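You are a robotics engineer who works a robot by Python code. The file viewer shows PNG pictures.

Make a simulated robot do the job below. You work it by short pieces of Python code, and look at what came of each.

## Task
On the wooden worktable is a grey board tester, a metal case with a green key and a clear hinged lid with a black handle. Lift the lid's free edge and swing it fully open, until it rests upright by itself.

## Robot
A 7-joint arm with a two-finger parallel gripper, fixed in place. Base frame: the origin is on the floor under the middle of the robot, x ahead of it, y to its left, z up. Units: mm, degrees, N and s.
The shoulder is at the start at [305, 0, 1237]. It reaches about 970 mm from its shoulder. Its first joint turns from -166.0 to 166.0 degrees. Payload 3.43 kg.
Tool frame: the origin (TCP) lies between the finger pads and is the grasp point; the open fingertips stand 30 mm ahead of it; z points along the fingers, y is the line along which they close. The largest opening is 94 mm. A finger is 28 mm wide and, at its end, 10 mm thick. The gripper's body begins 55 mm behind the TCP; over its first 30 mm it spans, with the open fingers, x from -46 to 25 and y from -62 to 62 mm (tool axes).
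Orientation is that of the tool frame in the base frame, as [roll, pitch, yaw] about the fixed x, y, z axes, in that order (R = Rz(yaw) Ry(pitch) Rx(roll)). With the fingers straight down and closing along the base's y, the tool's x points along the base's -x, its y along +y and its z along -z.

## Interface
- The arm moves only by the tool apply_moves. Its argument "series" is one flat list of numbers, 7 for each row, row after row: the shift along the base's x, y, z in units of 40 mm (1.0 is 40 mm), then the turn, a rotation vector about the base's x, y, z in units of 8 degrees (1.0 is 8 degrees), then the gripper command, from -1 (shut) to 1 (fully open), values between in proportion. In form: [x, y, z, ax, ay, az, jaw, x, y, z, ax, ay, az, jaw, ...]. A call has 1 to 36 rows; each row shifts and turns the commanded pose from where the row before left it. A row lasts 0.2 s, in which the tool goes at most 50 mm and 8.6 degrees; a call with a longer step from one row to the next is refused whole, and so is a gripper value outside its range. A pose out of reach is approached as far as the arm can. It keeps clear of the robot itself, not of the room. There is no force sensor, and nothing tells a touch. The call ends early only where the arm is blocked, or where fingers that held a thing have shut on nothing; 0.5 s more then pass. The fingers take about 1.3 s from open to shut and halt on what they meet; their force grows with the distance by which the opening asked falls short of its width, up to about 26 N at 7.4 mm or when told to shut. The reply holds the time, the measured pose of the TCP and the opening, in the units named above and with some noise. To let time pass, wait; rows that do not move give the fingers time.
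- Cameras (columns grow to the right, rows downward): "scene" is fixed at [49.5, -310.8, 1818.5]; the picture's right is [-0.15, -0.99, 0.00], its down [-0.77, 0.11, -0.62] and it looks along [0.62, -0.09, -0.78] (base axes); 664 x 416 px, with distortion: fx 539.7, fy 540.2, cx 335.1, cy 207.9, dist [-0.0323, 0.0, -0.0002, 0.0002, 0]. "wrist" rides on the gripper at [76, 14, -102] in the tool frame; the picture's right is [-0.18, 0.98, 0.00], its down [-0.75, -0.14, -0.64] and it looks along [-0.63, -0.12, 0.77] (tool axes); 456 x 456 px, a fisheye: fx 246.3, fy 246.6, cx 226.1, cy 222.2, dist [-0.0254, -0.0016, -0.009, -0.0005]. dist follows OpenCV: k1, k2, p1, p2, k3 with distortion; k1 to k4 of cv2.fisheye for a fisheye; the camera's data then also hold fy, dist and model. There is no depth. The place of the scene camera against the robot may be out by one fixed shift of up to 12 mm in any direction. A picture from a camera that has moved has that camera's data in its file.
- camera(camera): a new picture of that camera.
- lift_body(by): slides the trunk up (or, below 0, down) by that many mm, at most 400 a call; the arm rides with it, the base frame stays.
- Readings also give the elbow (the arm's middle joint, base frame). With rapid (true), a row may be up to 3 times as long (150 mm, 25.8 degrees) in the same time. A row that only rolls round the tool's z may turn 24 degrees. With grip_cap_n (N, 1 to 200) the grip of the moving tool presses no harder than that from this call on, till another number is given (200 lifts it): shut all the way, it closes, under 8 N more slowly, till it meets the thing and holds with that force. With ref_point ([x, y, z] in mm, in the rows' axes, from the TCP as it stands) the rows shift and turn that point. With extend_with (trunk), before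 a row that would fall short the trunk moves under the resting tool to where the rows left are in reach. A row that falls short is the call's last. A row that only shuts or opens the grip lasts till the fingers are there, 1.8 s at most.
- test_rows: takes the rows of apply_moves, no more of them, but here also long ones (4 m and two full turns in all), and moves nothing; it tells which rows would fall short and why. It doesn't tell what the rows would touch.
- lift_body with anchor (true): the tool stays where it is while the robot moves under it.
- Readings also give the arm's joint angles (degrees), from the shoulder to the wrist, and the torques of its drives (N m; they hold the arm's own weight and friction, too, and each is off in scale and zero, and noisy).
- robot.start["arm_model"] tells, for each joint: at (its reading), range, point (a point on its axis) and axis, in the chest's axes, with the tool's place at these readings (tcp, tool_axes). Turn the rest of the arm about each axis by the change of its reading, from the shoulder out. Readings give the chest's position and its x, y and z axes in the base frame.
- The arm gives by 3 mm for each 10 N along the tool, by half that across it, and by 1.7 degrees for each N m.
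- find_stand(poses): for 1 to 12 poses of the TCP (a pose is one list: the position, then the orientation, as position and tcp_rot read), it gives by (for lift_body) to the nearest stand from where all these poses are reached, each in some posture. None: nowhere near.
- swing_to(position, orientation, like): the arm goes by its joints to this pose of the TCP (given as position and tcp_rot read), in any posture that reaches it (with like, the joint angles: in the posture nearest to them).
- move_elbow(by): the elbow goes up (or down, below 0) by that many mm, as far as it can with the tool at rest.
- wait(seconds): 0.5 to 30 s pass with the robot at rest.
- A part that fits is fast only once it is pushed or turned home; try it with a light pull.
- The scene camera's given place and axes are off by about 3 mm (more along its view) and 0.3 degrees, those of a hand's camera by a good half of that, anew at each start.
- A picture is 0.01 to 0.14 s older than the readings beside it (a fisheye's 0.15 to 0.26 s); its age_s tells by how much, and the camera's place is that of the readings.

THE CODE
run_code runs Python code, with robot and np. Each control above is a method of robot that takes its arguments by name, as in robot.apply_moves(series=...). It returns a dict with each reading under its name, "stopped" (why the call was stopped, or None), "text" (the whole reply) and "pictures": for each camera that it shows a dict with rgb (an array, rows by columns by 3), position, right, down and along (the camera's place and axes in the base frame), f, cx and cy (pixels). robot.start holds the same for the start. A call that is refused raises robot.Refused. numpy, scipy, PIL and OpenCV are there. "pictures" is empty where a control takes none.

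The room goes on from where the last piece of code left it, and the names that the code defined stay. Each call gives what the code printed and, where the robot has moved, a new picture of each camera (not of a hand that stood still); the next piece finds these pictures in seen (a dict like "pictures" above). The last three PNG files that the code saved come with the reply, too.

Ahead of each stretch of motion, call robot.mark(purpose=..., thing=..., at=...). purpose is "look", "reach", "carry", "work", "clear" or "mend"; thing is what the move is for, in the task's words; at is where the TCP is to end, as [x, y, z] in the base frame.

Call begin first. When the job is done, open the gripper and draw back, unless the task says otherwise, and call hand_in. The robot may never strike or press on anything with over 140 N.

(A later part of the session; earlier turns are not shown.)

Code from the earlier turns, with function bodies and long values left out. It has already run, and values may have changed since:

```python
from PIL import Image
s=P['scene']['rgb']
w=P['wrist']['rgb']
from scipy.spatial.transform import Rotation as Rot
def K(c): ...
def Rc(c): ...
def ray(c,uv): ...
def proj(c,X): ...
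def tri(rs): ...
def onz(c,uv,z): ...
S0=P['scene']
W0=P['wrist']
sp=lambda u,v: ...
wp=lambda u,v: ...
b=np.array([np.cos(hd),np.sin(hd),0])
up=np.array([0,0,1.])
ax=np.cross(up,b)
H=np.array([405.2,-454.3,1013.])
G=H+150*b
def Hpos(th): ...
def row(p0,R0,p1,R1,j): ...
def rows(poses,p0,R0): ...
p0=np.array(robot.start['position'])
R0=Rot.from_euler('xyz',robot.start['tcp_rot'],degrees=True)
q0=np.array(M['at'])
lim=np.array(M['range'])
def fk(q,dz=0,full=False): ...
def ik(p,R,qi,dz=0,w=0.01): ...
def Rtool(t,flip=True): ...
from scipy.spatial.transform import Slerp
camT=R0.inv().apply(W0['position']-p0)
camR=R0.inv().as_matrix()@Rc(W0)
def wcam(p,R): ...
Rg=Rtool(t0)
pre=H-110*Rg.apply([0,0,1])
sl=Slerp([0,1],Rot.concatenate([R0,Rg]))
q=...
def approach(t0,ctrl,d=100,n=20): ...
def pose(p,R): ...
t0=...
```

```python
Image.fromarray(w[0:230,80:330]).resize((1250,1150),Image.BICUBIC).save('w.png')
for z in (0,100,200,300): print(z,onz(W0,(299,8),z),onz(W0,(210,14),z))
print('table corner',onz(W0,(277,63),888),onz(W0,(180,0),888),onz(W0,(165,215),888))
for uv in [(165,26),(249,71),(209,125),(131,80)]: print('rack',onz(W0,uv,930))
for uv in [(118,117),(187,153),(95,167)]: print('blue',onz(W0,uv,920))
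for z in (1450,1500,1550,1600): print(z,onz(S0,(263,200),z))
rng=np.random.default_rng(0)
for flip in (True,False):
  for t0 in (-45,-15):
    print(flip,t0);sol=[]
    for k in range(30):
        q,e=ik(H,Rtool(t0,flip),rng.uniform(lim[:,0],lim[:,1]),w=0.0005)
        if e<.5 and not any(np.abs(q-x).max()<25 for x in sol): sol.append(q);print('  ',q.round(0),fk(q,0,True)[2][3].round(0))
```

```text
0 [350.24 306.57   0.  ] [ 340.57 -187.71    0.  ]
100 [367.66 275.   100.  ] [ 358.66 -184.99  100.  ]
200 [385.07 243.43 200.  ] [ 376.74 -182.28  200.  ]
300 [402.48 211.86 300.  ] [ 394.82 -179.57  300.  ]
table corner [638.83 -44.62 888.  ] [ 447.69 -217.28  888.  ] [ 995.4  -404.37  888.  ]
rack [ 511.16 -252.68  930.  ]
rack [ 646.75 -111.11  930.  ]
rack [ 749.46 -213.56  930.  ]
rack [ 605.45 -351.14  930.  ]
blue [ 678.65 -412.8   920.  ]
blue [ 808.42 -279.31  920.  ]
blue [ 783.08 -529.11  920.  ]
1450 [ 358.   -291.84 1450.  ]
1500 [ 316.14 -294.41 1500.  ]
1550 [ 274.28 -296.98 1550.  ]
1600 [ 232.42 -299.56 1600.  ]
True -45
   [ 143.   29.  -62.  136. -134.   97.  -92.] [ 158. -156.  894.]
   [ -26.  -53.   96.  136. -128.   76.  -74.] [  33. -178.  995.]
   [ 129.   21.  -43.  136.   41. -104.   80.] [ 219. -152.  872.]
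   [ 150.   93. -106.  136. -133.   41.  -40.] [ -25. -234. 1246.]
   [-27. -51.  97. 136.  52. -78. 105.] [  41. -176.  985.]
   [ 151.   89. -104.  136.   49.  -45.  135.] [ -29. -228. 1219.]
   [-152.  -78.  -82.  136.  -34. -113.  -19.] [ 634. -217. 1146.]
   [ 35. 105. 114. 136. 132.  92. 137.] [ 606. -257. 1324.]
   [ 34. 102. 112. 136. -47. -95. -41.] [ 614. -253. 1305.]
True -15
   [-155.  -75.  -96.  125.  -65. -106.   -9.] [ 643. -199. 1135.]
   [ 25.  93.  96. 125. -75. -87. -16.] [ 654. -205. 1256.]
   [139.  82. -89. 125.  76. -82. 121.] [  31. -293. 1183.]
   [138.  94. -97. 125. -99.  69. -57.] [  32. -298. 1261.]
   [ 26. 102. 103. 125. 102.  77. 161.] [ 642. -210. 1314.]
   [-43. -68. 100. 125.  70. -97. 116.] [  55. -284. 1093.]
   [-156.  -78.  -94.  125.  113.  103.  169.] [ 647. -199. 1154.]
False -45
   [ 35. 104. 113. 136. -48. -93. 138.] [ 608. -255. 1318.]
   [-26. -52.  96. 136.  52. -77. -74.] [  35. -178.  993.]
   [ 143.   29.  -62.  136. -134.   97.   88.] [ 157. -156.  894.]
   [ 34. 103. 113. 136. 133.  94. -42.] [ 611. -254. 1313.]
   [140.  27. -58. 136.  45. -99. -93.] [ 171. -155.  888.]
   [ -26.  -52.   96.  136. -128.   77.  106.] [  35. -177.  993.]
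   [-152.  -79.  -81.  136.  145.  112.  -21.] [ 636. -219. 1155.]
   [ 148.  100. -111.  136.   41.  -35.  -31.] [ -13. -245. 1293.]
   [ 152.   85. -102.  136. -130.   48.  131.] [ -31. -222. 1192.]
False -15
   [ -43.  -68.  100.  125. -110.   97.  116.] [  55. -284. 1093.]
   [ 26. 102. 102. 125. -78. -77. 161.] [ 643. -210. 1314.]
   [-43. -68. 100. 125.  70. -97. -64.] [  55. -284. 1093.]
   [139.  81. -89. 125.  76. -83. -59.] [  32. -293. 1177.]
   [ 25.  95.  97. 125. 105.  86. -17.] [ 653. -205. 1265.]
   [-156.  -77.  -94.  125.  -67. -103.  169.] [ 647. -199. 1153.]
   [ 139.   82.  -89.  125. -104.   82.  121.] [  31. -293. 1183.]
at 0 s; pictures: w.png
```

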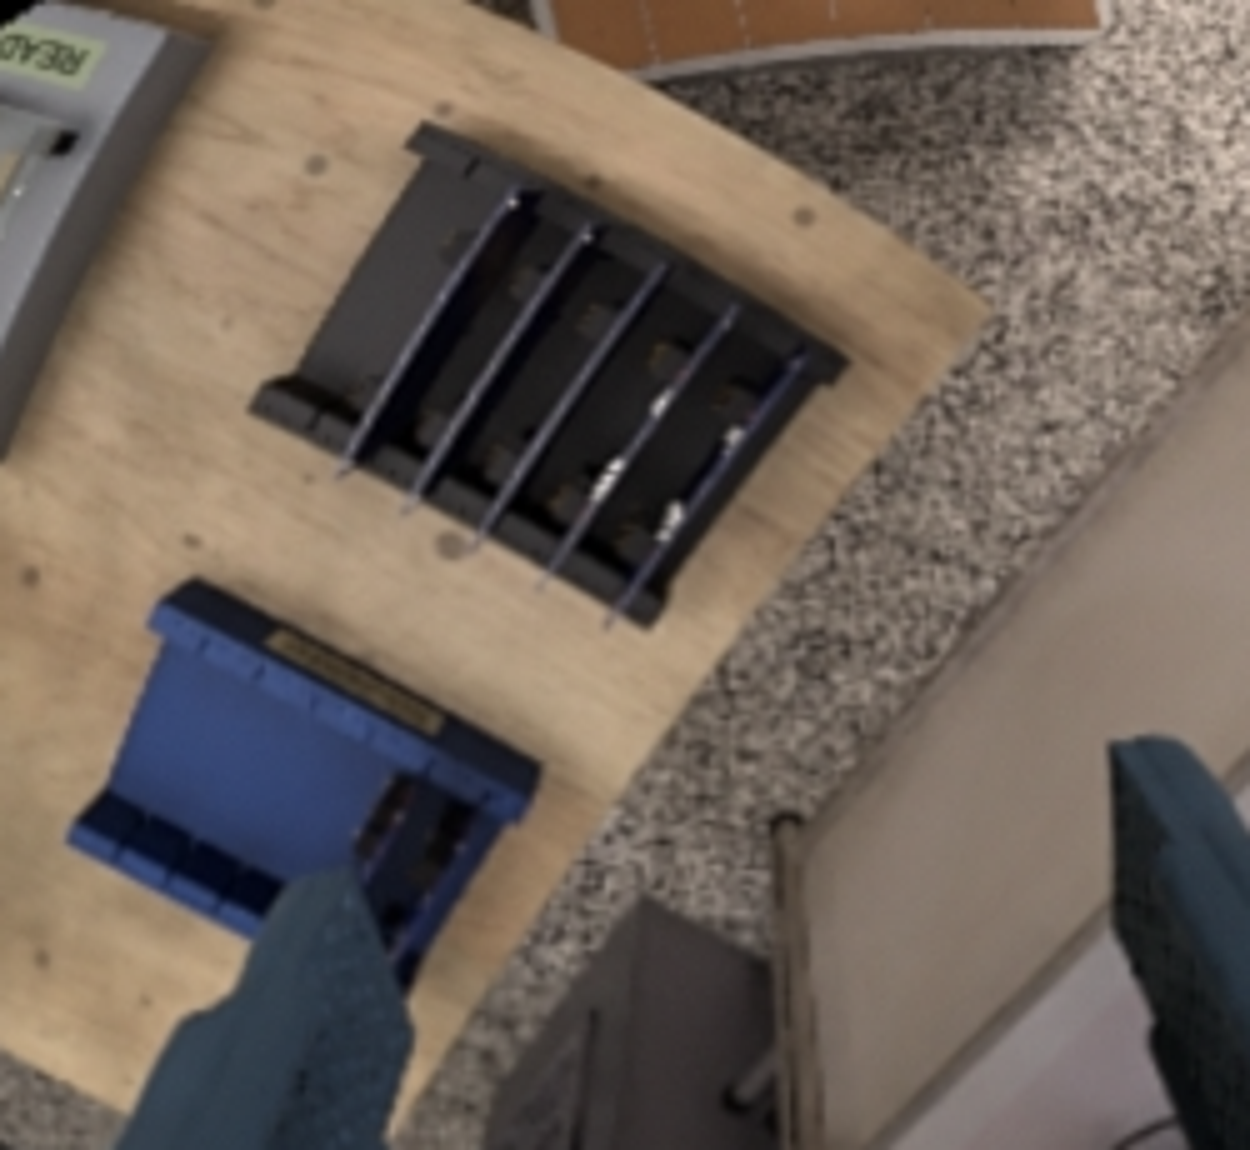

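```python
def Rt(t,lam):
    Rb=Rot.from_matrix(np.array([ax,b,-up]).T)
    return Rot.from_rotvec(ax*np.radians(t))*Rb*Rot.from_euler('y',-lam,degrees=True)
print(Rt(0,45).apply([0,0,1]),ax)
def approach(t0,lam,ctrl,d=80,n=20):
    Rg=Rt(t0,lam);pre=H-d*Rg.apply([0,0,1]);sl=Slerp([0,1],Rot.concatenate([R0,Rg]))
    m=(p0+pre)/2+np.array(ctrl)
    return [((1-f)**2*p0+2*f*(1-f)*m+f*f*pre,sl(f),0) for f in np.linspace(0,1,n+1)[1:]]
for lam in (25,35,45,55):
  for t0 in (-50,-30,-10):
    ps=approach(t0,lam,[0,0,0])+[(H,Rt(t0,lam),0)]+[(Hpos(th),Rt(t0+(5-t0)*th/105,lam),0) for th in np.arange(15,106,15)]
    print(lam,t0,robot.test_rows(series=rows(ps,p0,R0))['text'][:200])
    q=q0.copy()
    for i in (4,9,14,19,20,23,27):
        q,e=ik(ps[i][0],ps[i][1],q)
        if i>=20: print('     ',q.round(0),round(e,1),fk(q,0,True)[2][3].round(0))
```

```text
[-0.5  -0.5  -0.71] [ 0.7   0.71 -0.  ]
25 -50 would fall short: row 10, 11, 12, 13, 14, 15, 16, 17, 18, 19, 20, 21, 22, 23 (row 10: joint 4 at its end (1 is at the shoulder); short by 12.0 mm and 4.0 degrees; another posture of the arm reaches th
      [ 148.   63.  -99.  143. -164.   84.  -45.] 0.0 [  23. -220. 1047.]
      [ 126.   92.  -85.  126. -122.   93.  -41.] 0.0 [ 101. -350. 1252.]
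      [ 93. 102. -99.  73. -97.  99. -69.] 0.0 [ 321. -397. 1316.]
25 -30 would fall short: row 7, 14, 15, 16, 17, 18, 19, 20, 21, 22, 23 (row 7: the arm would meet the robot's body; short by 23.0 mm and 7.0 degrees; another posture of the arm reaches the last pose; with ex
      [ 135.   93. -104.  138. -137.   82.  -28.] 0.0 [  49. -314. 1251.]
      [ 122.  102.  -91.  120. -108.   91.  -43.] 0.0 [ 129. -355. 1320.]
      [  93.  104. -102.   73.  -95.   97.  -69.] 0.0 [ 323. -395. 1325.]
25 -10 would fall short: row 19, 20, 21, 22 (row 19: the arm would meet the robot's body; short by 19.0 mm and 6.0 degrees; another posture of the arm reaches the last pose; with extend_with the robot looks 
      [ 127.   99. -102.  130. -115.   88.  -37.] 0.0 [  97. -344. 1289.]
      [117. 105. -93. 114. -99.  95. -49.] 0.0 [ 160. -364. 1341.]
      [  93.  104. -102.   73.  -94.   97.  -69.] 0.0 [ 323. -394. 1328.]
35 -50 would fall short: row 5, 9, 10, 11, 12, 13, 14, 15, 16, 17, 18, 19, 20, 21, 22, 23 (row 5: the arm would meet the robot's body; short by 7.0 mm and 2.0 degrees; another posture of the arm reaches the 
      [ 125.  105. -124.  143. -164.   85.   10.] 0.1 [ 105. -342. 1322.]
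      [ 121.  105.  -96.  127. -122.   90.  -28.] 0.0 [ 136. -354. 1340.]
      [  91.  105. -106.   76. -101.   99.  -65.] 0.0 [ 337. -393. 1332.]
35 -30 would fall short: row 12, 13, 14, 15, 16, 17, 18, 19, 20, 21, 22, 23 (row 12: joint 4 at its end (1 is at the shoulder); short by 10.0 mm and 3.0 degrees; another posture of the arm reaches the last p
      [ 127.  100. -111.  139. -140.   89.  -15.] 0.0 [  96. -343. 1293.]
      [ 118.  106.  -96.  122. -113.   95.  -36.] 0.0 [ 157. -362. 1343.]
      [  91.  105. -106.   76. -100.   99.  -65.] 0.0 [ 337. -392. 1333.]
35 -10 every row is in reach
      [ 121.  103. -108.  131. -119.   93.  -29.] 0.0 [ 134. -359. 1313.]
      [ 114.  108.  -98.  116. -104.   98.  -44.] 0.0 [ 185. -367. 1358.]
      [  91.  106. -107.   76. -100.   98.  -65.] 0.0 [ 338. -392. 1336.]
45 -50 would fall short: row 5, 9, 10, 11, 12, 13, 14, 15, 16, 17, 18, 19, 20, 21, 22, 23 (row 5: the arm would meet the robot's body; short by 10.0 mm and 4.0 degrees; another posture of the arm reaches the
      [ 115.  108. -129.  142. -158.   97.   18.] 0.0 [ 168. -368. 1335.]
      [ 115.  109. -103.  127. -125.   97.  -21.] 0.0 [ 174. -363. 1360.]
      [  88.  107. -111.   79. -105.  100.  -61.] 0.0 [ 354. -389. 1340.]
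45 -30 would fall short: row 11, 12, 13, 14, 15, 16, 17, 18, 19, 20, 21, 22 (row 11: joint 4 at its end (1 is at the shoulder); short by 7.0 mm and 2.0 degrees; another posture of the arm reaches the last po
      [ 117.  105. -119.  138. -140.   96.   -4.] 0.0 [ 156. -366. 1326.]
      [ 113.  110. -102.  122. -116.   99.  -30.] 0.0 [ 192. -367. 1365.]
      [  88.  107. -111.   79. -105.  100.  -61.] 0.0 [ 354. -389. 1341.]
45 -10 every row is in reach
      [ 114.  106. -116.  131. -122.   97.  -21.] 0.0 [ 180. -373. 1335.]
      [ 109.  111. -104.  117. -108.  101.  -39.] 0.0 [ 215. -370. 1375.]
      [  88.  107. -112.   79. -105.  100.  -61.] 0.0 [ 355. -388. 1343.]
55 -50 would fall short: row 9, 10, 11, 12, 13, 14, 15, 16, 17, 18, 19, 20, 21, 22, 23, 24 (row 9: joint 4 at its end (1 is at the shoulder); short by 24.0 mm and 8.0 degrees; another posture of the arm reac
      [ 104.  110. -135.  138. -149.  105.   28.] 0.0 [ 237. -384. 1348.]
      [ 108.  113. -110.  126. -125.  102.  -14.] 0.0 [ 220. -369. 1382.]
      [  85.  108. -117.   80. -110.  102.  -58.] 0.0 [ 374. -384. 1346.]
55 -30 would fall short: row 11, 12, 13, 14, 15, 16, 17, 18, 19, 20, 21, 22 (row 11: joint 4 at its end (1 is at the shoulder); short by 22.0 mm and 8.0 degrees; another posture of the arm reaches the last p
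      [ 107.  109. -127.  135. -136.  102.    6.] 0.0 [ 222. -381. 1348.]
      [ 107.  113. -110.  122. -118.  103.  -24.] 0.0 [ 232. -370. 1385.]
      [  85.  108. -118.   80. -110.  102.  -58.] 0.0 [ 374. -384. 1346.]
55 -10 every row is in reach
      [ 105.  110. -124.  130. -122.  102.  -13.] 0.0 [ 234. -382. 1352.]
      [ 104.  114. -112.  118. -111.  104.  -33.] 0.0 [ 250. -371. 1390.]
      [  85.  108. -118.   80. -109.  102.  -58.] 0.0 [ 375. -384. 1347.]
at 0 s; pictures: scene, wrist
```

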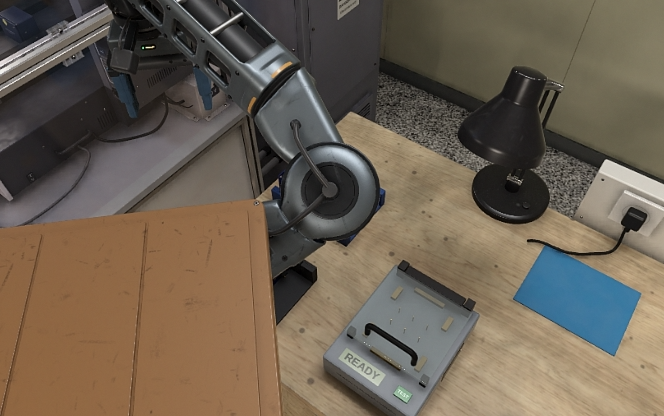

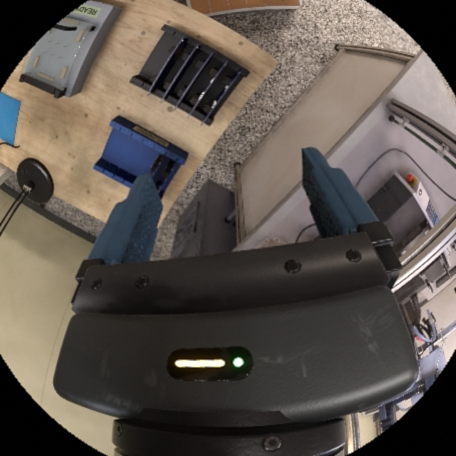

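```python
for t0 in (-10,-15,-20):
    ps=approach(t0,40,[0,0,0])+[(H,Rt(t0,40),0)]+[(Hpos(th),Rt(t0+(10-t0)*th/105,40),0) for th in np.arange(15,106,15)]
    print(t0,robot.test_rows(series=rows(ps,p0,R0))['text'][:200])
    ps=approach(t0,40,[30,-30,0],d=100)+[(H,Rt(t0,40),0)]+[(Hpos(th),Rt(t0+(10-t0)*th/105,40),0) for th in np.arange(15,106,15)]
    print(t0,robot.test_rows(series=rows(ps,p0,R0))['text'][:200])
ps=approach(-10,40,[30,-30,0],d=100)
for i,(p,R,j) in enumerate(ps):
    c=wcam(p,R);print(i+1,p.round(0),c['position'].round(0),proj(c,[onz(S0,(501,140),1190),onz(S0,(501,140),1250),G,H]).round(0).tolist())
```

```text
-10 every row is in reach
-10 every row is in reach
-15 every row is in reach
-15 every row is in reach
-20 every row is in reach
-20 every row is in reach
1 [ 668. -178. 1327.] [ 592. -151. 1426.] [[-6.0, 216.0], [-31.0, 211.0], [46.0, 98.0], [51.0, 38.0]]
2 [ 659. -193. 1314.] [ 584. -153. 1411.] [[15.0, 233.0], [-13.0, 232.0], [56.0, 110.0], [51.0, 51.0]]
3 [ 649. -207. 1302.] [ 577. -155. 1394.] [[37.0, 248.0], [8.0, 250.0], [67.0, 121.0], [54.0, 63.0]]
4 [ 640. -220. 1289.] [ 571. -157. 1378.] [[61.0, 260.0], [31.0, 266.0], [79.0, 131.0], [58.0, 74.0]]
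5 [ 629. -234. 1276.] [ 567. -160. 1361.] [[86.0, 270.0], [56.0, 280.0], [93.0, 139.0], [63.0, 85.0]]
6 [ 619. -247. 1264.] [ 563. -163. 1344.] [[113.0, 278.0], [82.0, 291.0], [108.0, 146.0], [70.0, 95.0]]
7 [ 608. -260. 1251.] [ 560. -167. 1327.] [[139.0, 284.0], [109.0, 300.0], [124.0, 151.0], [78.0, 105.0]]
8 [ 597. -272. 1239.] [ 558. -172. 1309.] [[167.0, 288.0], [137.0, 307.0], [141.0, 155.0], [87.0, 113.0]]
9 [ 586. -285. 1226.] [ 557. -178. 1292.] [[195.0, 290.0], [165.0, 312.0], [158.0, 157.0], [97.0, 120.0]]
10 [ 574. -296. 1214.] [ 556. -185. 1275.] [[223.0, 291.0], [194.0, 316.0], [175.0, 158.0], [108.0, 127.0]]
11 [ 562. -308. 1201.] [ 555. -193. 1258.] [[251.0, 289.0], [223.0, 318.0], [193.0, 157.0], [120.0, 132.0]]
12 [ 550. -319. 1189.] [ 555. -202. 1241.] [[280.0, 287.0], [252.0, 318.0], [211.0, 155.0], [131.0, 137.0]]
13 [ 537. -330. 1176.] [ 554. -212. 1224.] [[309.0, 283.0], [282.0, 317.0], [229.0, 151.0], [143.0, 140.0]]
14 [ 524. -341. 1164.] [ 554. -224. 1208.] [[338.0, 277.0], [312.0, 315.0], [247.0, 146.0], [156.0, 143.0]]
15 [ 511. -352. 1151.] [ 553. -237. 1192.] [[367.0, 270.0], [342.0, 312.0], [265.0, 139.0], [168.0, 144.0]]
16 [ 498. -362. 1139.] [ 551. -251. 1177.] [[396.0, 262.0], [372.0, 307.0], [283.0, 131.0], [180.0, 145.0]]
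17 [ 484. -372. 1126.] [ 549. -266. 1162.] [[425.0, 252.0], [402.0, 302.0], [300.0, 120.0], [192.0, 145.0]]
18 [ 470. -381. 1114.] [ 545. -282. 1147.] [[454.0, 241.0], [432.0, 296.0], [317.0, 108.0], [204.0, 144.0]]
19 [ 456. -390. 1101.] [ 541. -300. 1133.] [[481.0, 229.0], [462.0, 289.0], [334.0, 94.0], [215.0, 143.0]]
20 [ 441. -399. 1088.] [ 535. -318. 1120.] [[505.0, 216.0], [489.0, 281.0], [349.0, 77.0], [225.0, 141.0]]
at 0 s; pictures: scene, wrist
```

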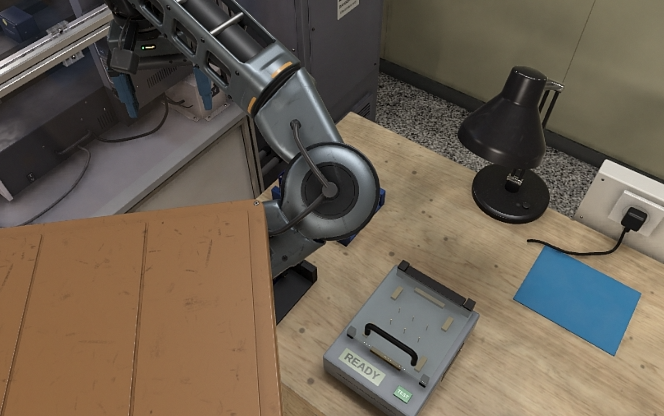

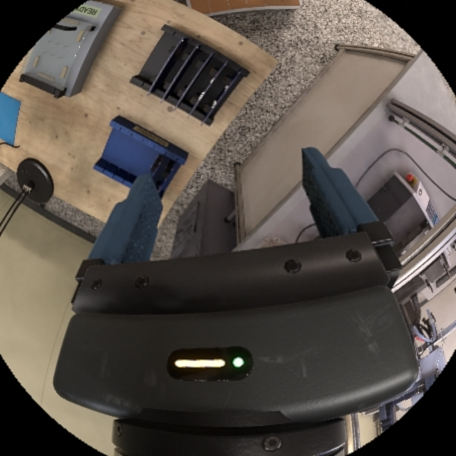

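```python
A=[(p,R,0.3) for p,R,j in approach(-18,40,[30,-30,0],d=100)]
robot.mark(purpose='reach',thing="lid's black handle",at=[float(x) for x in A[-1][0]])
r=robot.apply_moves(series=rows(A[:4],p0,R0));print(r['text'])
W1=robot.camera(camera='wrist')['pictures']['wrist']
Image.fromarray(W1['rgb']).resize((1368,1368),Image.BICUBIC).save('w.png')
```

```text
clock: 2.1
position: [636.7, -218.4, 1290.9]
tcp_rot: [-174.5, 9.6, 154.0]
gripper_width: 61.0
joint angles: [89.3, 105.1, -57.0, 121.5, -70.0, 109.3, -115.4]
joint torques: [-1.08, 18.15, 8.51, -1.98, 0.09, -0.25, 0.09]
elbow: [342.1, -382.2, 1362.7]
joints allow a turn about the tool's z of: [0.0, -60.0]
trunk travel left (down, up): [-352.0, 138.0]
chest position: [306.4, -1.3, 1236.0]
chest axes: [[1.0, 0.0, -0.0013], [0.0001, 1.0, 0.0006], [0.0013, -0.0006, 1.0]]
at 2 s; pictures: scene, wrist, w.png
```

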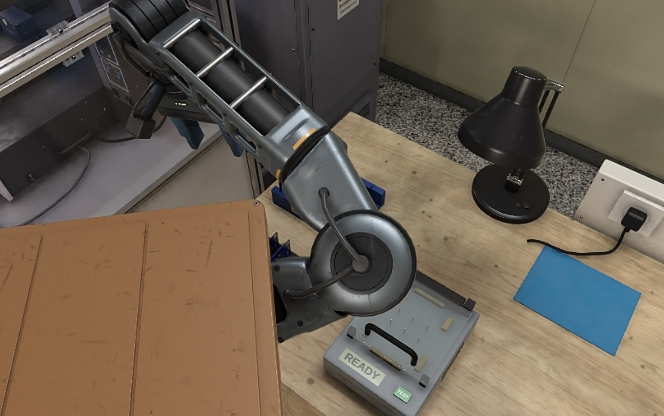

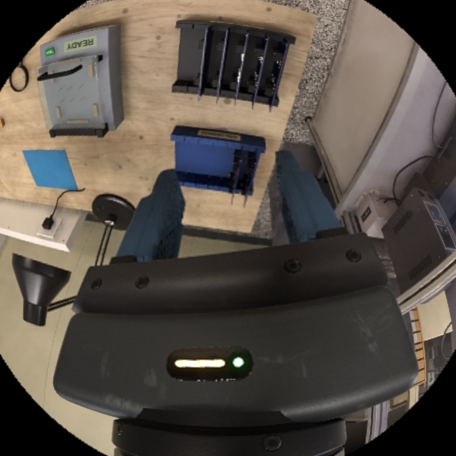

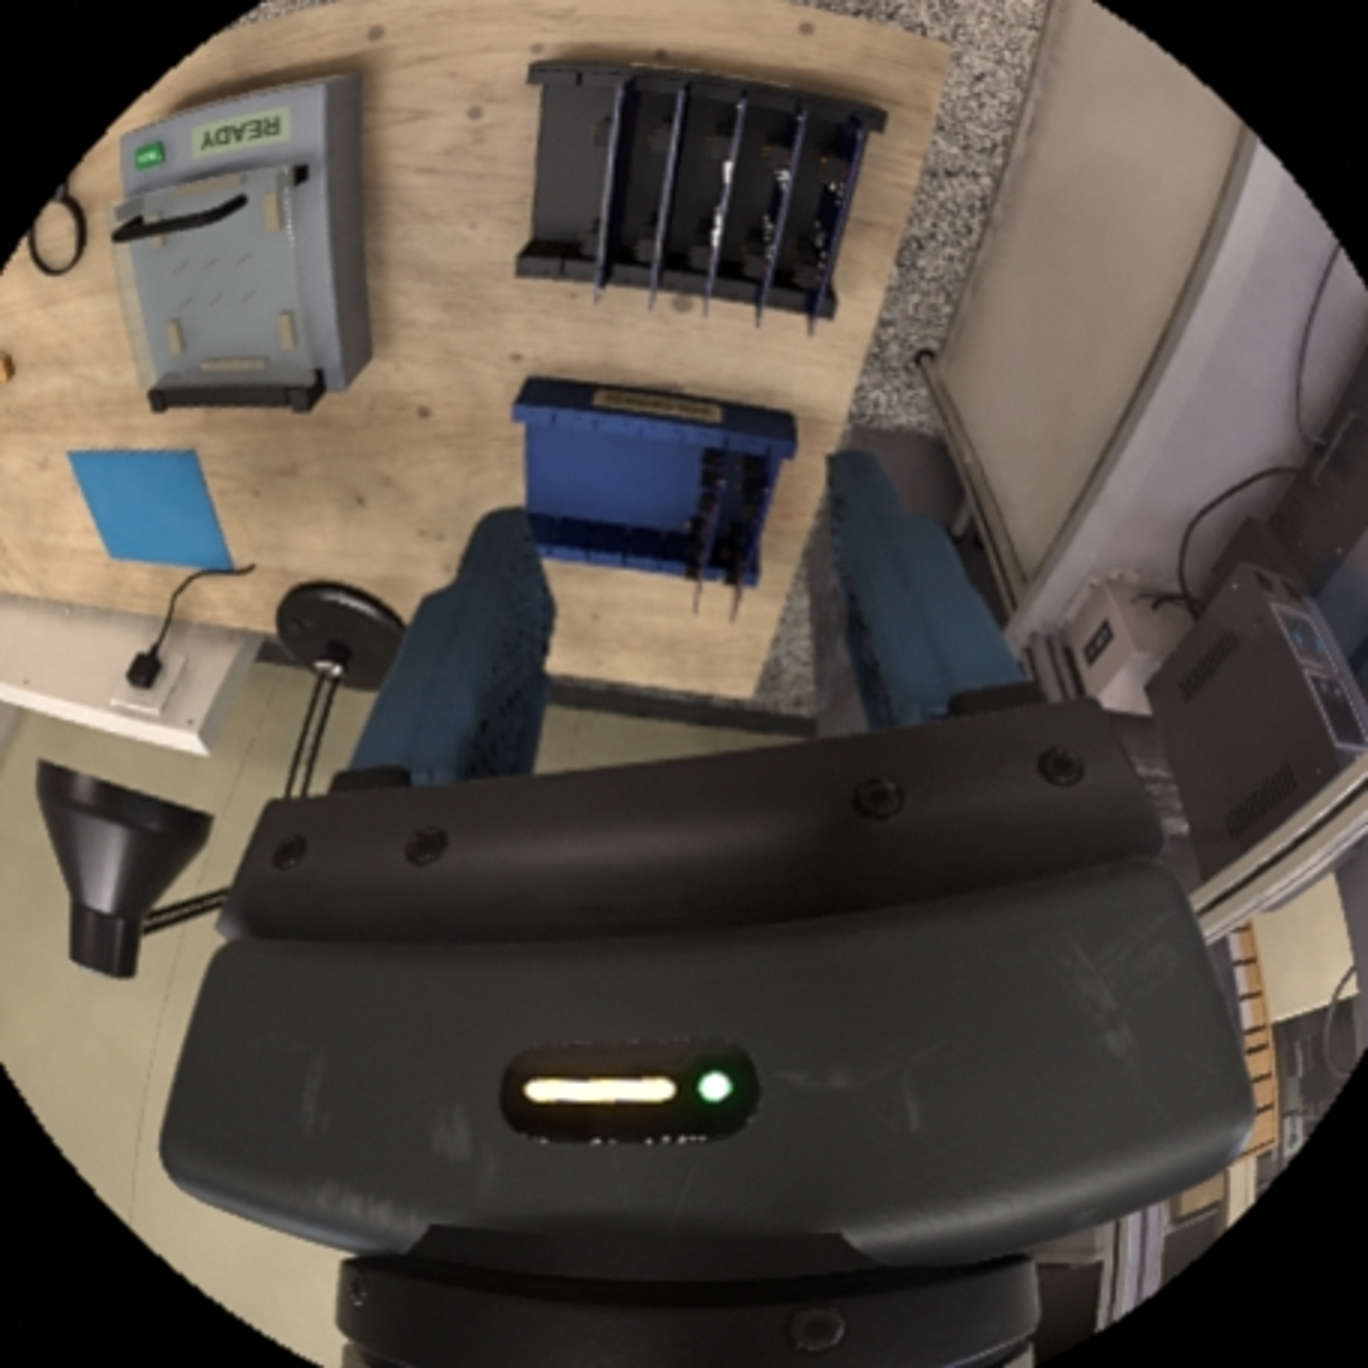

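```python
print(A[3][0],A[3][1].as_euler('xyz',degrees=True))
w3=lambda u,v:((u+.5)/3-.5,(v+.5)/3-.5)
Ltop,e=tri([ray(S0,(530,74)),ray(W1,w3(103,968))]);print(Ltop,e,(Ltop-G)@b,(Ltop-G)@ax)
Lrim,e=tri([ray(S0,(501,144)),ray(W1,w3(125,790))]);print(Lrim,e,(Lrim-G)@b,(Lrim-G)@ax)
for uv in [(38,762),(212,818)]:
    o,d=ray(W1,w3(*uv));X=o+d*((Lrim-o)@d);print(X,(X-G)@b,(X-G)@ax,np.linalg.norm(X-Lrim))
Image.fromarray(W1['rgb'][15:145,20:140]).resize((1080,1170),Image.BICUBIC).save('w.png')
```

```text
[ 638.06 -218.94 1288.45] [-174.3     9.34  153.82]
[ 635.42 -680.12 1337.06] [3.2, 3.2] 172.48137260722777 0.8549356708282912
[ 607.29 -654.93 1224.01] [0.8, 0.8] 134.76126887047465 -0.9555793491570888
[ 542.39 -657.07 1242.9 ] 90.0616783531724 -48.048793435997105 67.62182002945417
[ 670.57 -637.72 1214.13] 167.73707045860922 55.72756909227693 66.31670136003237
at 2 s; pictures: w.png
```

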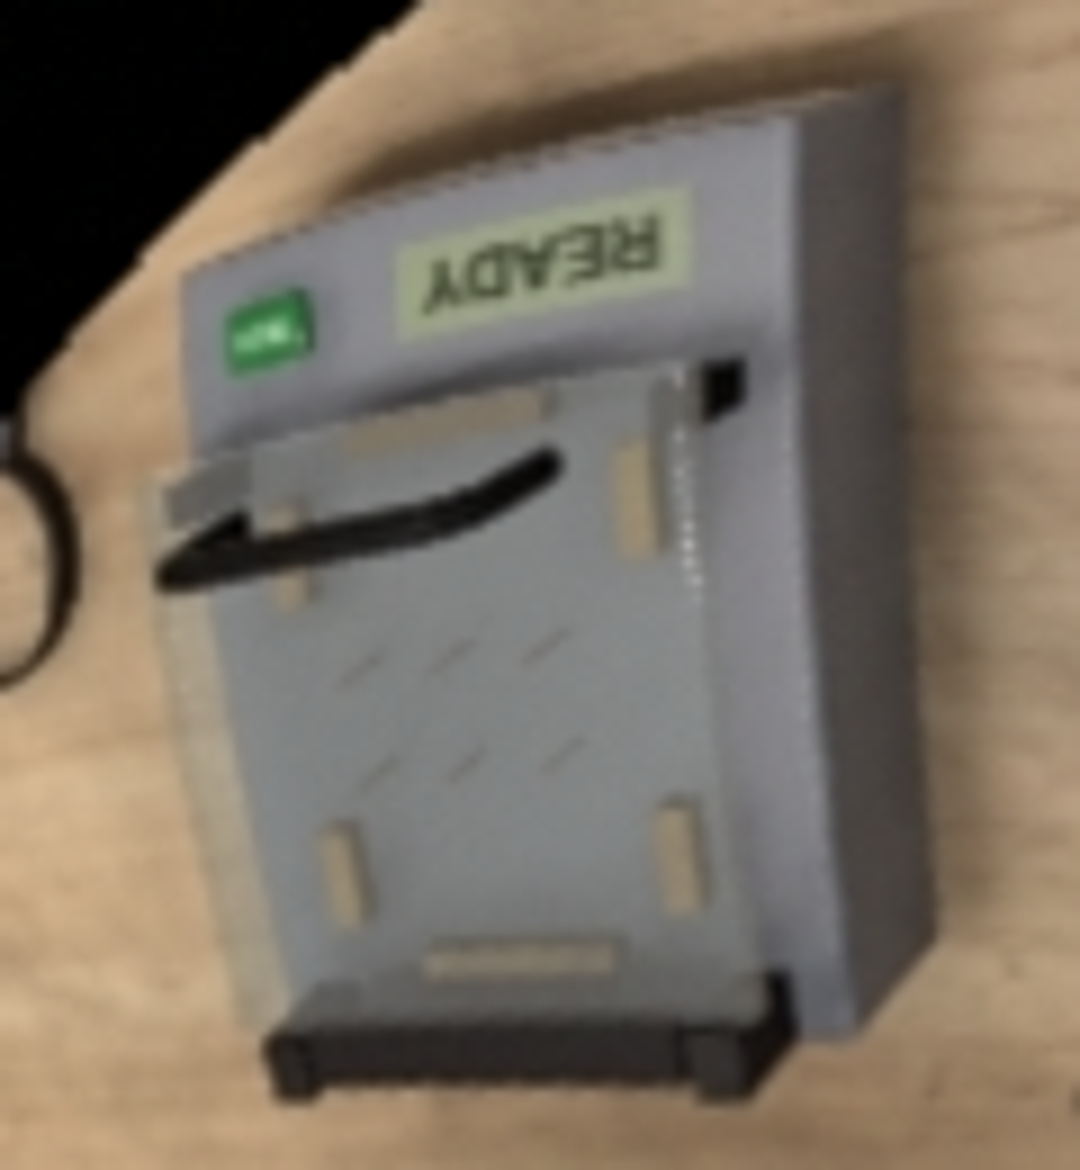

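```python
la=(Ltop-Lrim)/np.linalg.norm(Ltop-Lrim);e1=np.cross(la,ax);e1/=np.linalg.norm(e1);e2=np.cross(la,e1)
LP=np.array([Lrim+la*h+rr*(np.cos(a)*e1+np.sin(a)*e2) for h,rr in [(-4,68),(10,67),(20,62),(40,48),(60,35),(80,25),(100,25),(120,25)] for a in np.linspace(0,6.283,60)])
def boxd(q,lo,hi): return np.linalg.norm(np.maximum(np.maximum(np.array(lo)-q,q-np.array(hi)),0),axis=1).min()
def clear(p,R,pts=LP):
    q=R.inv().apply(pts-p)
    d0=boxd(q,[-14,-50,-55],[14,50,30]);d1=boxd(q,[-46,-66,-115],[30,66,-55])
    d2=np.hypot(np.maximum(np.hypot(q[:,0],q[:,1])-48,0),np.maximum(np.maximum(q[:,2]+115,-205-q[:,2]),0)).min()
    d3=np.linalg.norm(q-[0,0,-205],axis=1).min()-75
    d4=np.linalg.norm(q-[76,14,-102],axis=1).min()-35
    return np.round([d0,d1,d2,d3,d4])
for lam in (35,40,45,50,55):
  for th,t1 in ((100,0),(105,5),(110,10),(115,15)):
    R=Rt(t1,lam);p=Hpos(th)+ax*15-12*R.apply([0,0,1])
    print(lam,th,clear(p,R))
w9=lambda u,v:(20+(u+.5)/9-.5,15+(v+.5)/9-.5)
for n,a,c in [('footL',(403,567),(550,460)),('footR',(682,745),(240,520)),('topFL',(143,700),(797,122)),('topRL',(572,152),(855,1038)),('key',(618,925),(265,333)),('hbL',(622,150),(718,1065)),('hbR',(1020,382),(285,1070))]:
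    print(n,*tri([ray(S0,sp(*a)),ray(W1,w9(*c))]))
print('board',tri([ray(W0,(80+342/5,472/5)),ray(W1,w3(597,300))]))
```

```text
35 100 [52.  0.  8. 30. 71.]
35 105 [55.  0.  0. 18. 70.]
35 110 [58.  0.  0. 10. 71.]
35 115 [65.  0.  0.  6. 76.]
40 100 [51.  0. 13. 37. 80.]
40 105 [55.  0.  4. 27. 80.]
40 110 [60.  0.  0. 19. 82.]
40 115 [68.  2.  0. 16. 87.]
45 100 [53.  0. 21. 46. 89.]
45 105 [57.  0. 12. 37. 90.]
45 110 [62.  4.  7. 30. 92.]
45 115 [71. 10.  7. 28. 97.]
50 100 [55.  2. 30. 55. 98.]
50 105 [ 59.   7.  22.  47. 100.]
50 110 [ 65.  15.  18.  42. 103.]
50 115 [ 74.  20.  19.  40. 108.]
55 100 [ 58.  10.  39.  64. 107.]
55 105 [ 63.  16.  33.  57. 109.]
55 110 [ 70.  25.  30.  52. 113.]
55 115 [ 79.  31.  31.  51. 118.]
footL [ 437.42 -422.3   975.77] [0.6, 0.6]
footR [ 373.1  -486.35  978.83] [0.3, 0.3]
topFL [ 422.68 -345.5   942.76] [0.1, 0.1]
topRL [ 584.08 -505.64  946.28] [1.4, 1.4]
key [ 336.28 -462.93  952.73] [0.3, 0.3]
hbL [ 562.23 -513.24  978.1 ] [0.5, 0.5]
hbR [ 465.23 -609.11  980.7 ] [0.1, 0.1]
board (array([ 641.63, -296.16, 1010.82]), [0.7, 0.7])
at 2 s; pictures: none, as the robot has not moved
```

```python
CT=dict(W0);CT['position']=np.array([76,14,-102.]);CT['right'],CT['down'],CT['along']=camR.T
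def onx(uv,x):
    o,d=ray(CT,uv);return o+d*(x-o[0])/d[0]
for n,uv,x in [('b1',(268,800),22),('b1',(1098,700),22),('b1top',(218,935),22),('b1top',(1165,845),22),('b2',(163,1170),20),('b2',(1252,1130),20),('b2',(700,1228),25),('fl',(340,1270),10),('fl',(1035,1260),10),('tipL',(528,508),10),('tipL',(482,515),10),('L',(455,585),14),('L',(420,600),14),('L',(352,770),14),('tipR',(828,455),10),('tipR',(875,455),10),('R',(903,510),14),('R',(940,525),14),('R',(1025,680),14)]:
    print(n,onx(w3(*uv),x))
Image.fromarray(s[0:130,90:260]).resize((1190,910),Image.BICUBIC).save('s.png')
Image.fromarray(seen['scene']['rgb'][0:170,90:290]).resize((1200,1020),Image.BICUBIC).save('s2.png')
```

```text
b1 [ 22.   -48.51 -50.79]
b1 [ 22.    48.76 -51.77]
b1top [ 22.   -47.82 -70.93]
b1top [ 22.    48.12 -70.98]
b2 [ 20.   -48.45 -99.86]
b2 [ 20.    48.37 -99.34]
b2 [ 25.     5.79 -96.77]
fl [  10.    -31.34 -104.05]
fl [  10.     31.01 -103.24]
tipL [ 10.   -31.71  39.06]
tipL [ 10.   -42.97  40.49]
L [ 14.   -38.49   5.1 ]
L [ 14.   -44.85   2.31]
L [ 14.   -43.82 -38.78]
tipR [10.   33.5  40.36]
tipR [10.   43.08 37.47]
R [14.   40.9   6.01]
R [14.   45.63 -0.33]
R [ 14.    45.78 -38.82]
at 2 s; pictures: s.png, s2.png
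```

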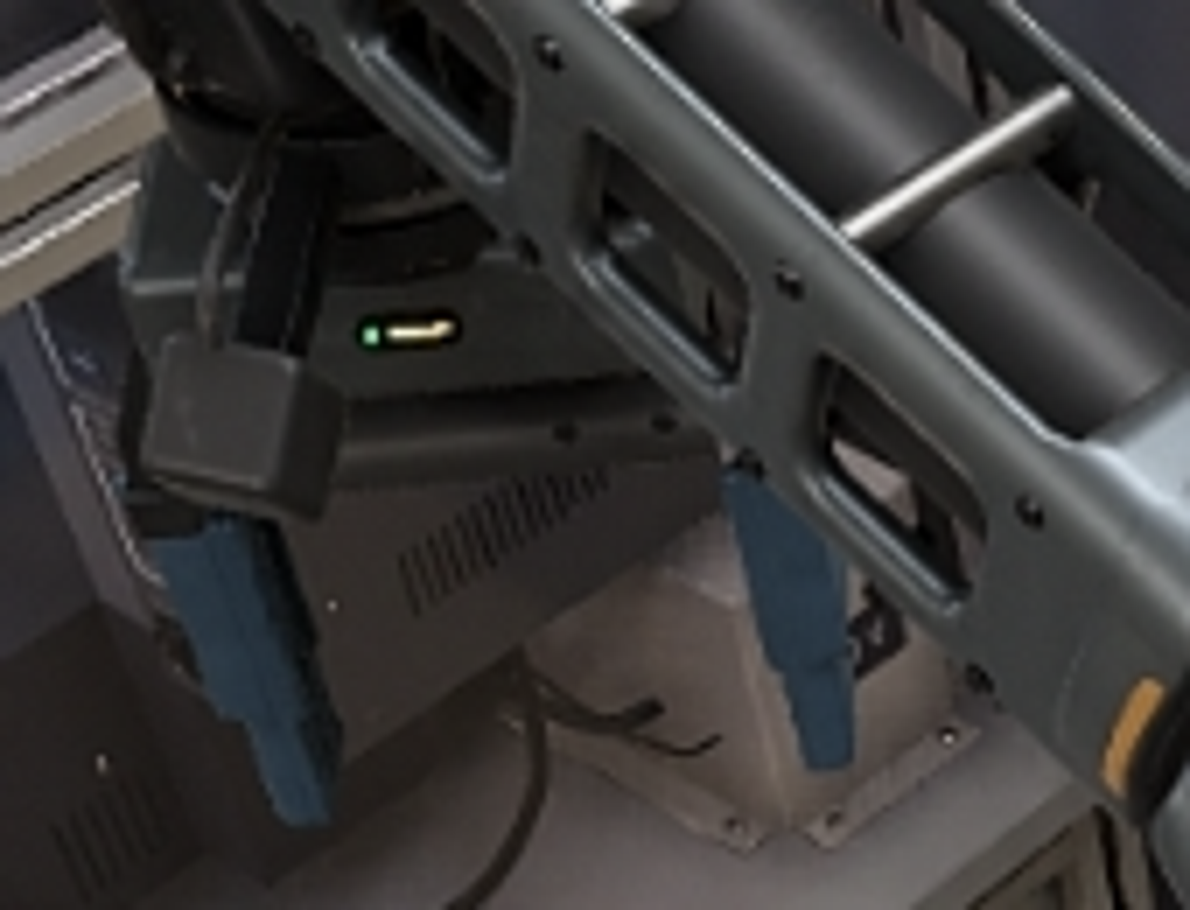

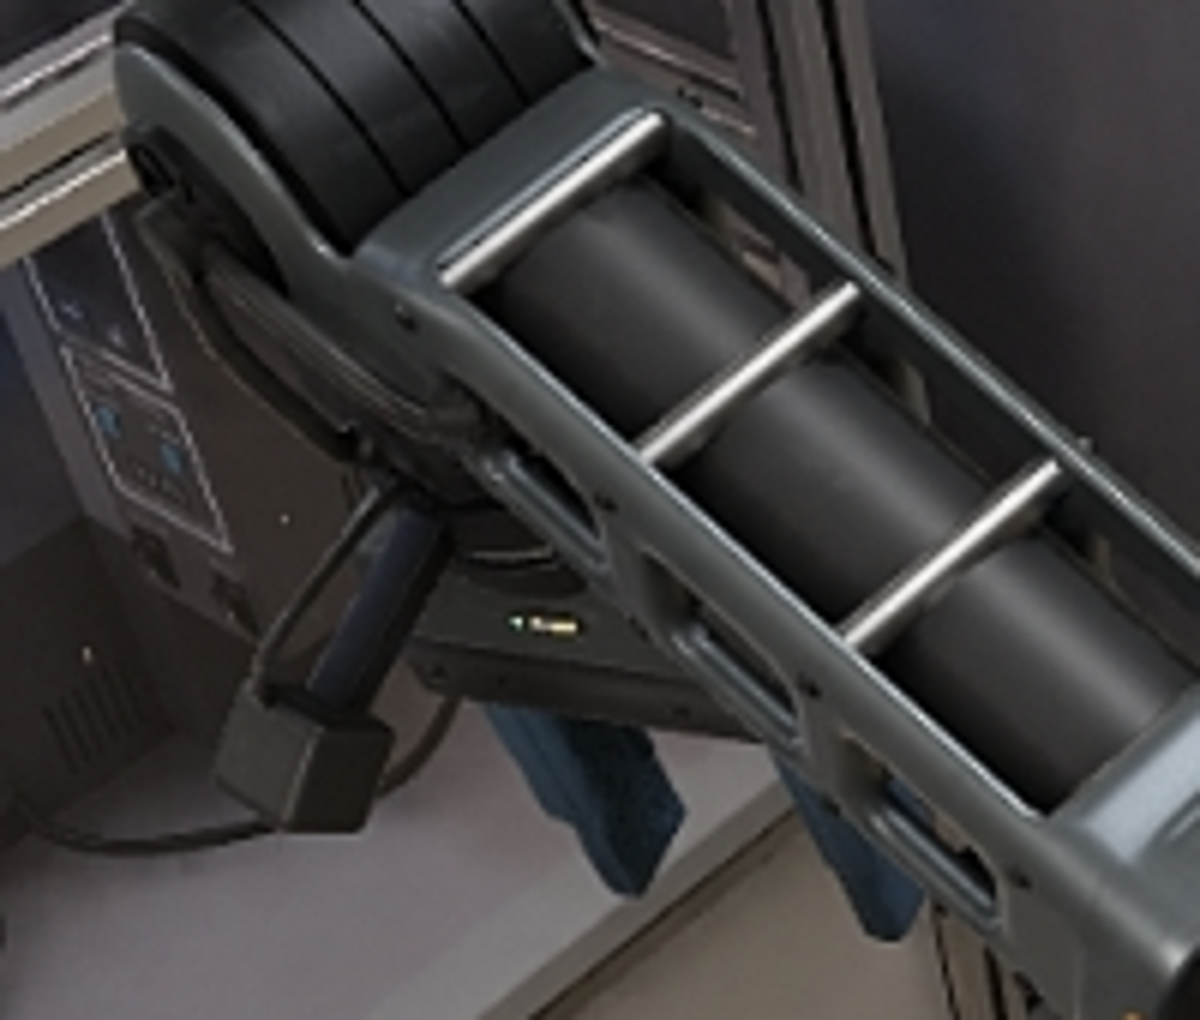

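```python
def clear(p,R,pts=LP):
    q=R.inv().apply(pts-p)
    d1=boxd(q,[-46,-56,-102],[25,56,-53])
    d2=np.hypot(np.maximum(np.hypot(q[:,0],q[:,1])-40,0),np.maximum(np.maximum(q[:,2]+102,-205-q[:,2]),0)).min()
    d3=np.linalg.norm(q-[0,0,-205],axis=1).min()-68
    d4=np.linalg.norm(q-[82,14,-110],axis=1).min()-28
    return np.round([d1,d2,d3,d4])
def lidpts(th,L=168):
    pts=np.array([-b*u+ax*v+up*4 for u in np.linspace(0,L,30) for v in np.linspace(-80,80,33)])
    return G+Rot.from_rotvec(ax*np.radians(th)).apply(pts)
pc,Rcmd=A[3][0],A[3][1]
def approach2(Hh,Rg,ctrl,d=100,n=17):
    pre=Hh-d*Rg.apply([0,0,1]);sl=Slerp([0,1],Rot.concatenate([Rcmd,Rg]));m=(pc+pre)/2+np.array(ctrl)
    return [((1-f)**2*pc+2*f*(1-f)*m+f*f*pre,sl(f),0) for f in np.linspace(0,1,n+1)[1:]]
for lam in (40,45,50,55,60):
  for t1 in (0,15,30,45):
    o=[]
    for th in (100,110):
        R=Rt(t1,lam);p=Hpos(th)+ax*12-12*R.apply([0,0,1])
        o+=[clear(p,R),clear(p,R,lidpts(th)).min()]
    T=lambda th,t:(Hpos(th)+ax*12-12*Rt(t,lam).apply([0,0,1]),Rt(t,lam),0)
    t0=-18
    ps=approach2(T(0,t0)[0],Rt(t0,lam),[25,-25,0],d=80)+[T(th,t0+(t1-t0)*th/108) for th in np.linspace(0,108,10)]
    print(lam,t1,*o,robot.test_rows(series=rows(ps,pc,Rcmd))['text'][:110])
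```

```text
40 0 [ 2. 13. 42. 90.] 10.0 [ 8.  8. 30. 92.] 5.0 every row is in reach
40 15 [ 5.  1. 28. 90.] 19.0 [ 7.  0. 22. 93.] 13.0 every row is in reach
40 30 [ 0.  0. 22. 92.] 29.0 [ 4.  1. 23. 96.] 22.0 every row is in reach
40 45 [ 0.  3. 24. 97.] 39.0 [  8.  12.  32. 102.] 32.0 every row is in reach
45 0 [  1.  21.  50. 100.] 5.0 [  5.  17.  40. 102.] 0.0 every row is in reach
45 15 [  7.  12.  38. 101.] 13.0 [ 10.  11.  33. 104.] 7.0 every row is in reach
45 30 [  5.   9.  33. 103.] 23.0 [  5.  12.  34. 107.] 17.0 every row is in reach
45 45 [  0.  14.  35. 107.] 34.0 [  4.  21.  43. 112.] 27.0 every row is in reach
50 0 [  2.  30.  59. 110.] 0.0 [  7.  27.  50. 112.] 0.0 every row is in reach
50 15 [ 10.  22.  49. 111.] 8.0 [ 17.  22.  45. 115.] 3.0 every row is in reach
50 30 [ 14.  19.  44. 114.] 18.0 [ 13.  23.  45. 118.] 11.0 every row is in reach
50 45 [  7.  24.  46. 118.] 28.0 [  5.  30.  52. 122.] 21.0 would fall short: row 24 (row 24: the arm would meet the robot's body; short by 8.0 mm and 2.0 degrees; anothe
55 0 [ 12.  38.  68. 119.] 0.0 [ 16.  36.  60. 122.] 0.0 every row is in reach
55 15 [ 19.  31.  59. 122.] 2.0 [ 25.  32.  55. 125.] 0.0 every row is in reach
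55 30 [ 23.  29.  55. 124.] 12.0 [ 23.  33.  56. 128.] 5.0 every row is in reach
55 45 [ 16.  33.  57. 127.] 22.0 [ 14.  39.  62. 131.] 15.0 would fall short: row 23, 24, 25 (row 23: the arm would meet the robot's body; short by 19.0 mm and 4.0 degree
60 0 [ 20.  47.  77. 128.] 0.0 [ 25.  46.  71. 132.] 0.0 would fall short: row 14, 15, 16, 17 (row 14: the arm would meet the robot's body; short by 15.0 mm and 5.0 de
60 15 [ 29.  41.  69. 132.] 0.0 [ 35.  42.  66. 135.] 0.0 would fall short: row 14, 15, 16, 17 (row 14: the arm would meet the robot's body; short by 15.0 mm and 5.0 de
60 30 [ 33.  40.  66. 135.] 6.0 [ 32.  43.  67. 138.] 0.0 would fall short: row 14, 15, 16, 17, 22, 23, 24 (row 14: the arm would meet the robot's body; short by 15.0 m
60 45 [ 24.  43.  68. 137.] 16.0 [ 23.  48.  73. 140.] 9.0 would fall short: row 14, 15, 16, 17, 22, 23, 24, 25 (row 14: the arm would meet the robot's body; short by 15
at 2 s; pictures: scene, wrist
```

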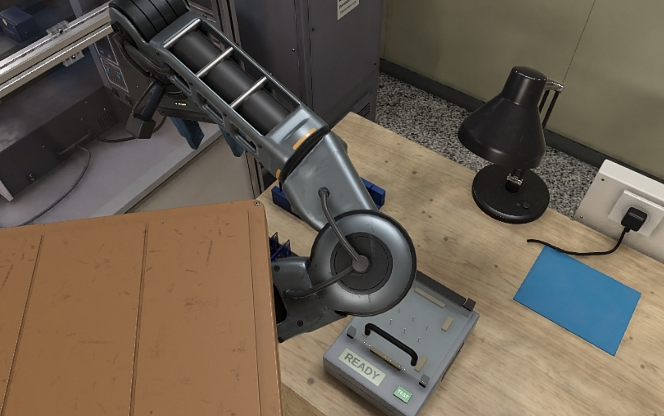

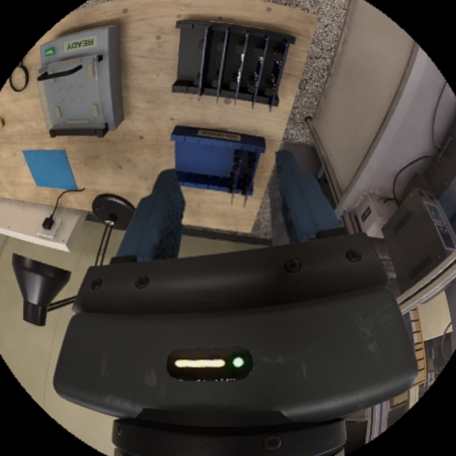

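```python
lam=53;t0=-18
Rg=Rt(t0,lam);nt=Rot.from_rotvec(ax*np.radians(t0)).apply(up)
pg=H+ax*15-12*Rg.apply([0,0,1]);pre=pg+45*ax+65*nt
sl=Slerp([0,1],Rot.concatenate([Rcmd,Rg]));m=(pc+pre)/2+np.array([20,-25,0])
B=[((1-f)**2*pc+2*f*(1-f)*m+f*f*pre,sl(f),-0.05) for f in np.linspace(0,1,17)[1:]]
t=robot.test_rows(series=rows(B+[(pg,Rg,0)],pc,Rcmd))['text'];print(t)
print([wcam(p,R)['position'].round(0).tolist() for p,R,j in B[8:]], proj(wcam(pre,Rg),[H,G+75*ax,G-75*ax]))
if t.startswith('every'):
    robot.mark(purpose='reach',thing="lid's black handle",at=[float(x) for x in pre])
    r=robot.apply_moves(series=rows(B,pc,Rcmd));print(r['text']);pc,Rcmd=pre,Rg
    print(pc,Rcmd.as_euler('xyz',degrees=True))
    r2=robot.camera(camera='wrist');W2=r2['pictures']['wrist'];print(r2['text'])
    Image.fromarray(W2['rgb']).resize((1368,1368),Image.BICUBIC).save('w.png')
```

```text
every row is in reach
[[552.0, -203.0, 1200.0], [552.0, -214.0, 1182.0], [552.0, -227.0, 1164.0], [551.0, -241.0, 1147.0], [549.0, -256.0, 1131.0], [547.0, -272.0, 1115.0], [543.0, -290.0, 1101.0], [538.0, -308.0, 1087.0]] [[221.56 124.22]
 [357.31  -3.12]
 [321.73  73.36]]
clock: 5.7
position: [436.7, -390.7, 1082.4]
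tcp_rot: [151.7, 49.6, 23.2]
gripper_width: 44.9
joint angles: [107.0, 108.8, -107.7, 140.8, -115.6, 114.3, -5.0]
joint torques: [-1.52, 18.77, 7.7, 1.8, -0.12, 0.56, 0.05]
elbow: [228.8, -376.9, 1357.4]
joints allow a turn about the tool's z of: [170.0, 0.0]
trunk travel left (down, up): [-352.0, 138.0]
chest position: [305.8, -0.9, 1237.0]
chest axes: [[1.0, 0.0001, -0.0011], [-0.0001, 1.0, 0.0007], [0.0011, -0.0007, 1.0]]
[ 438.17 -389.08 1081.69] [151.64  49.42  23.1 ]
taken
at 6 s; pictures: scene, wrist, w.png
```

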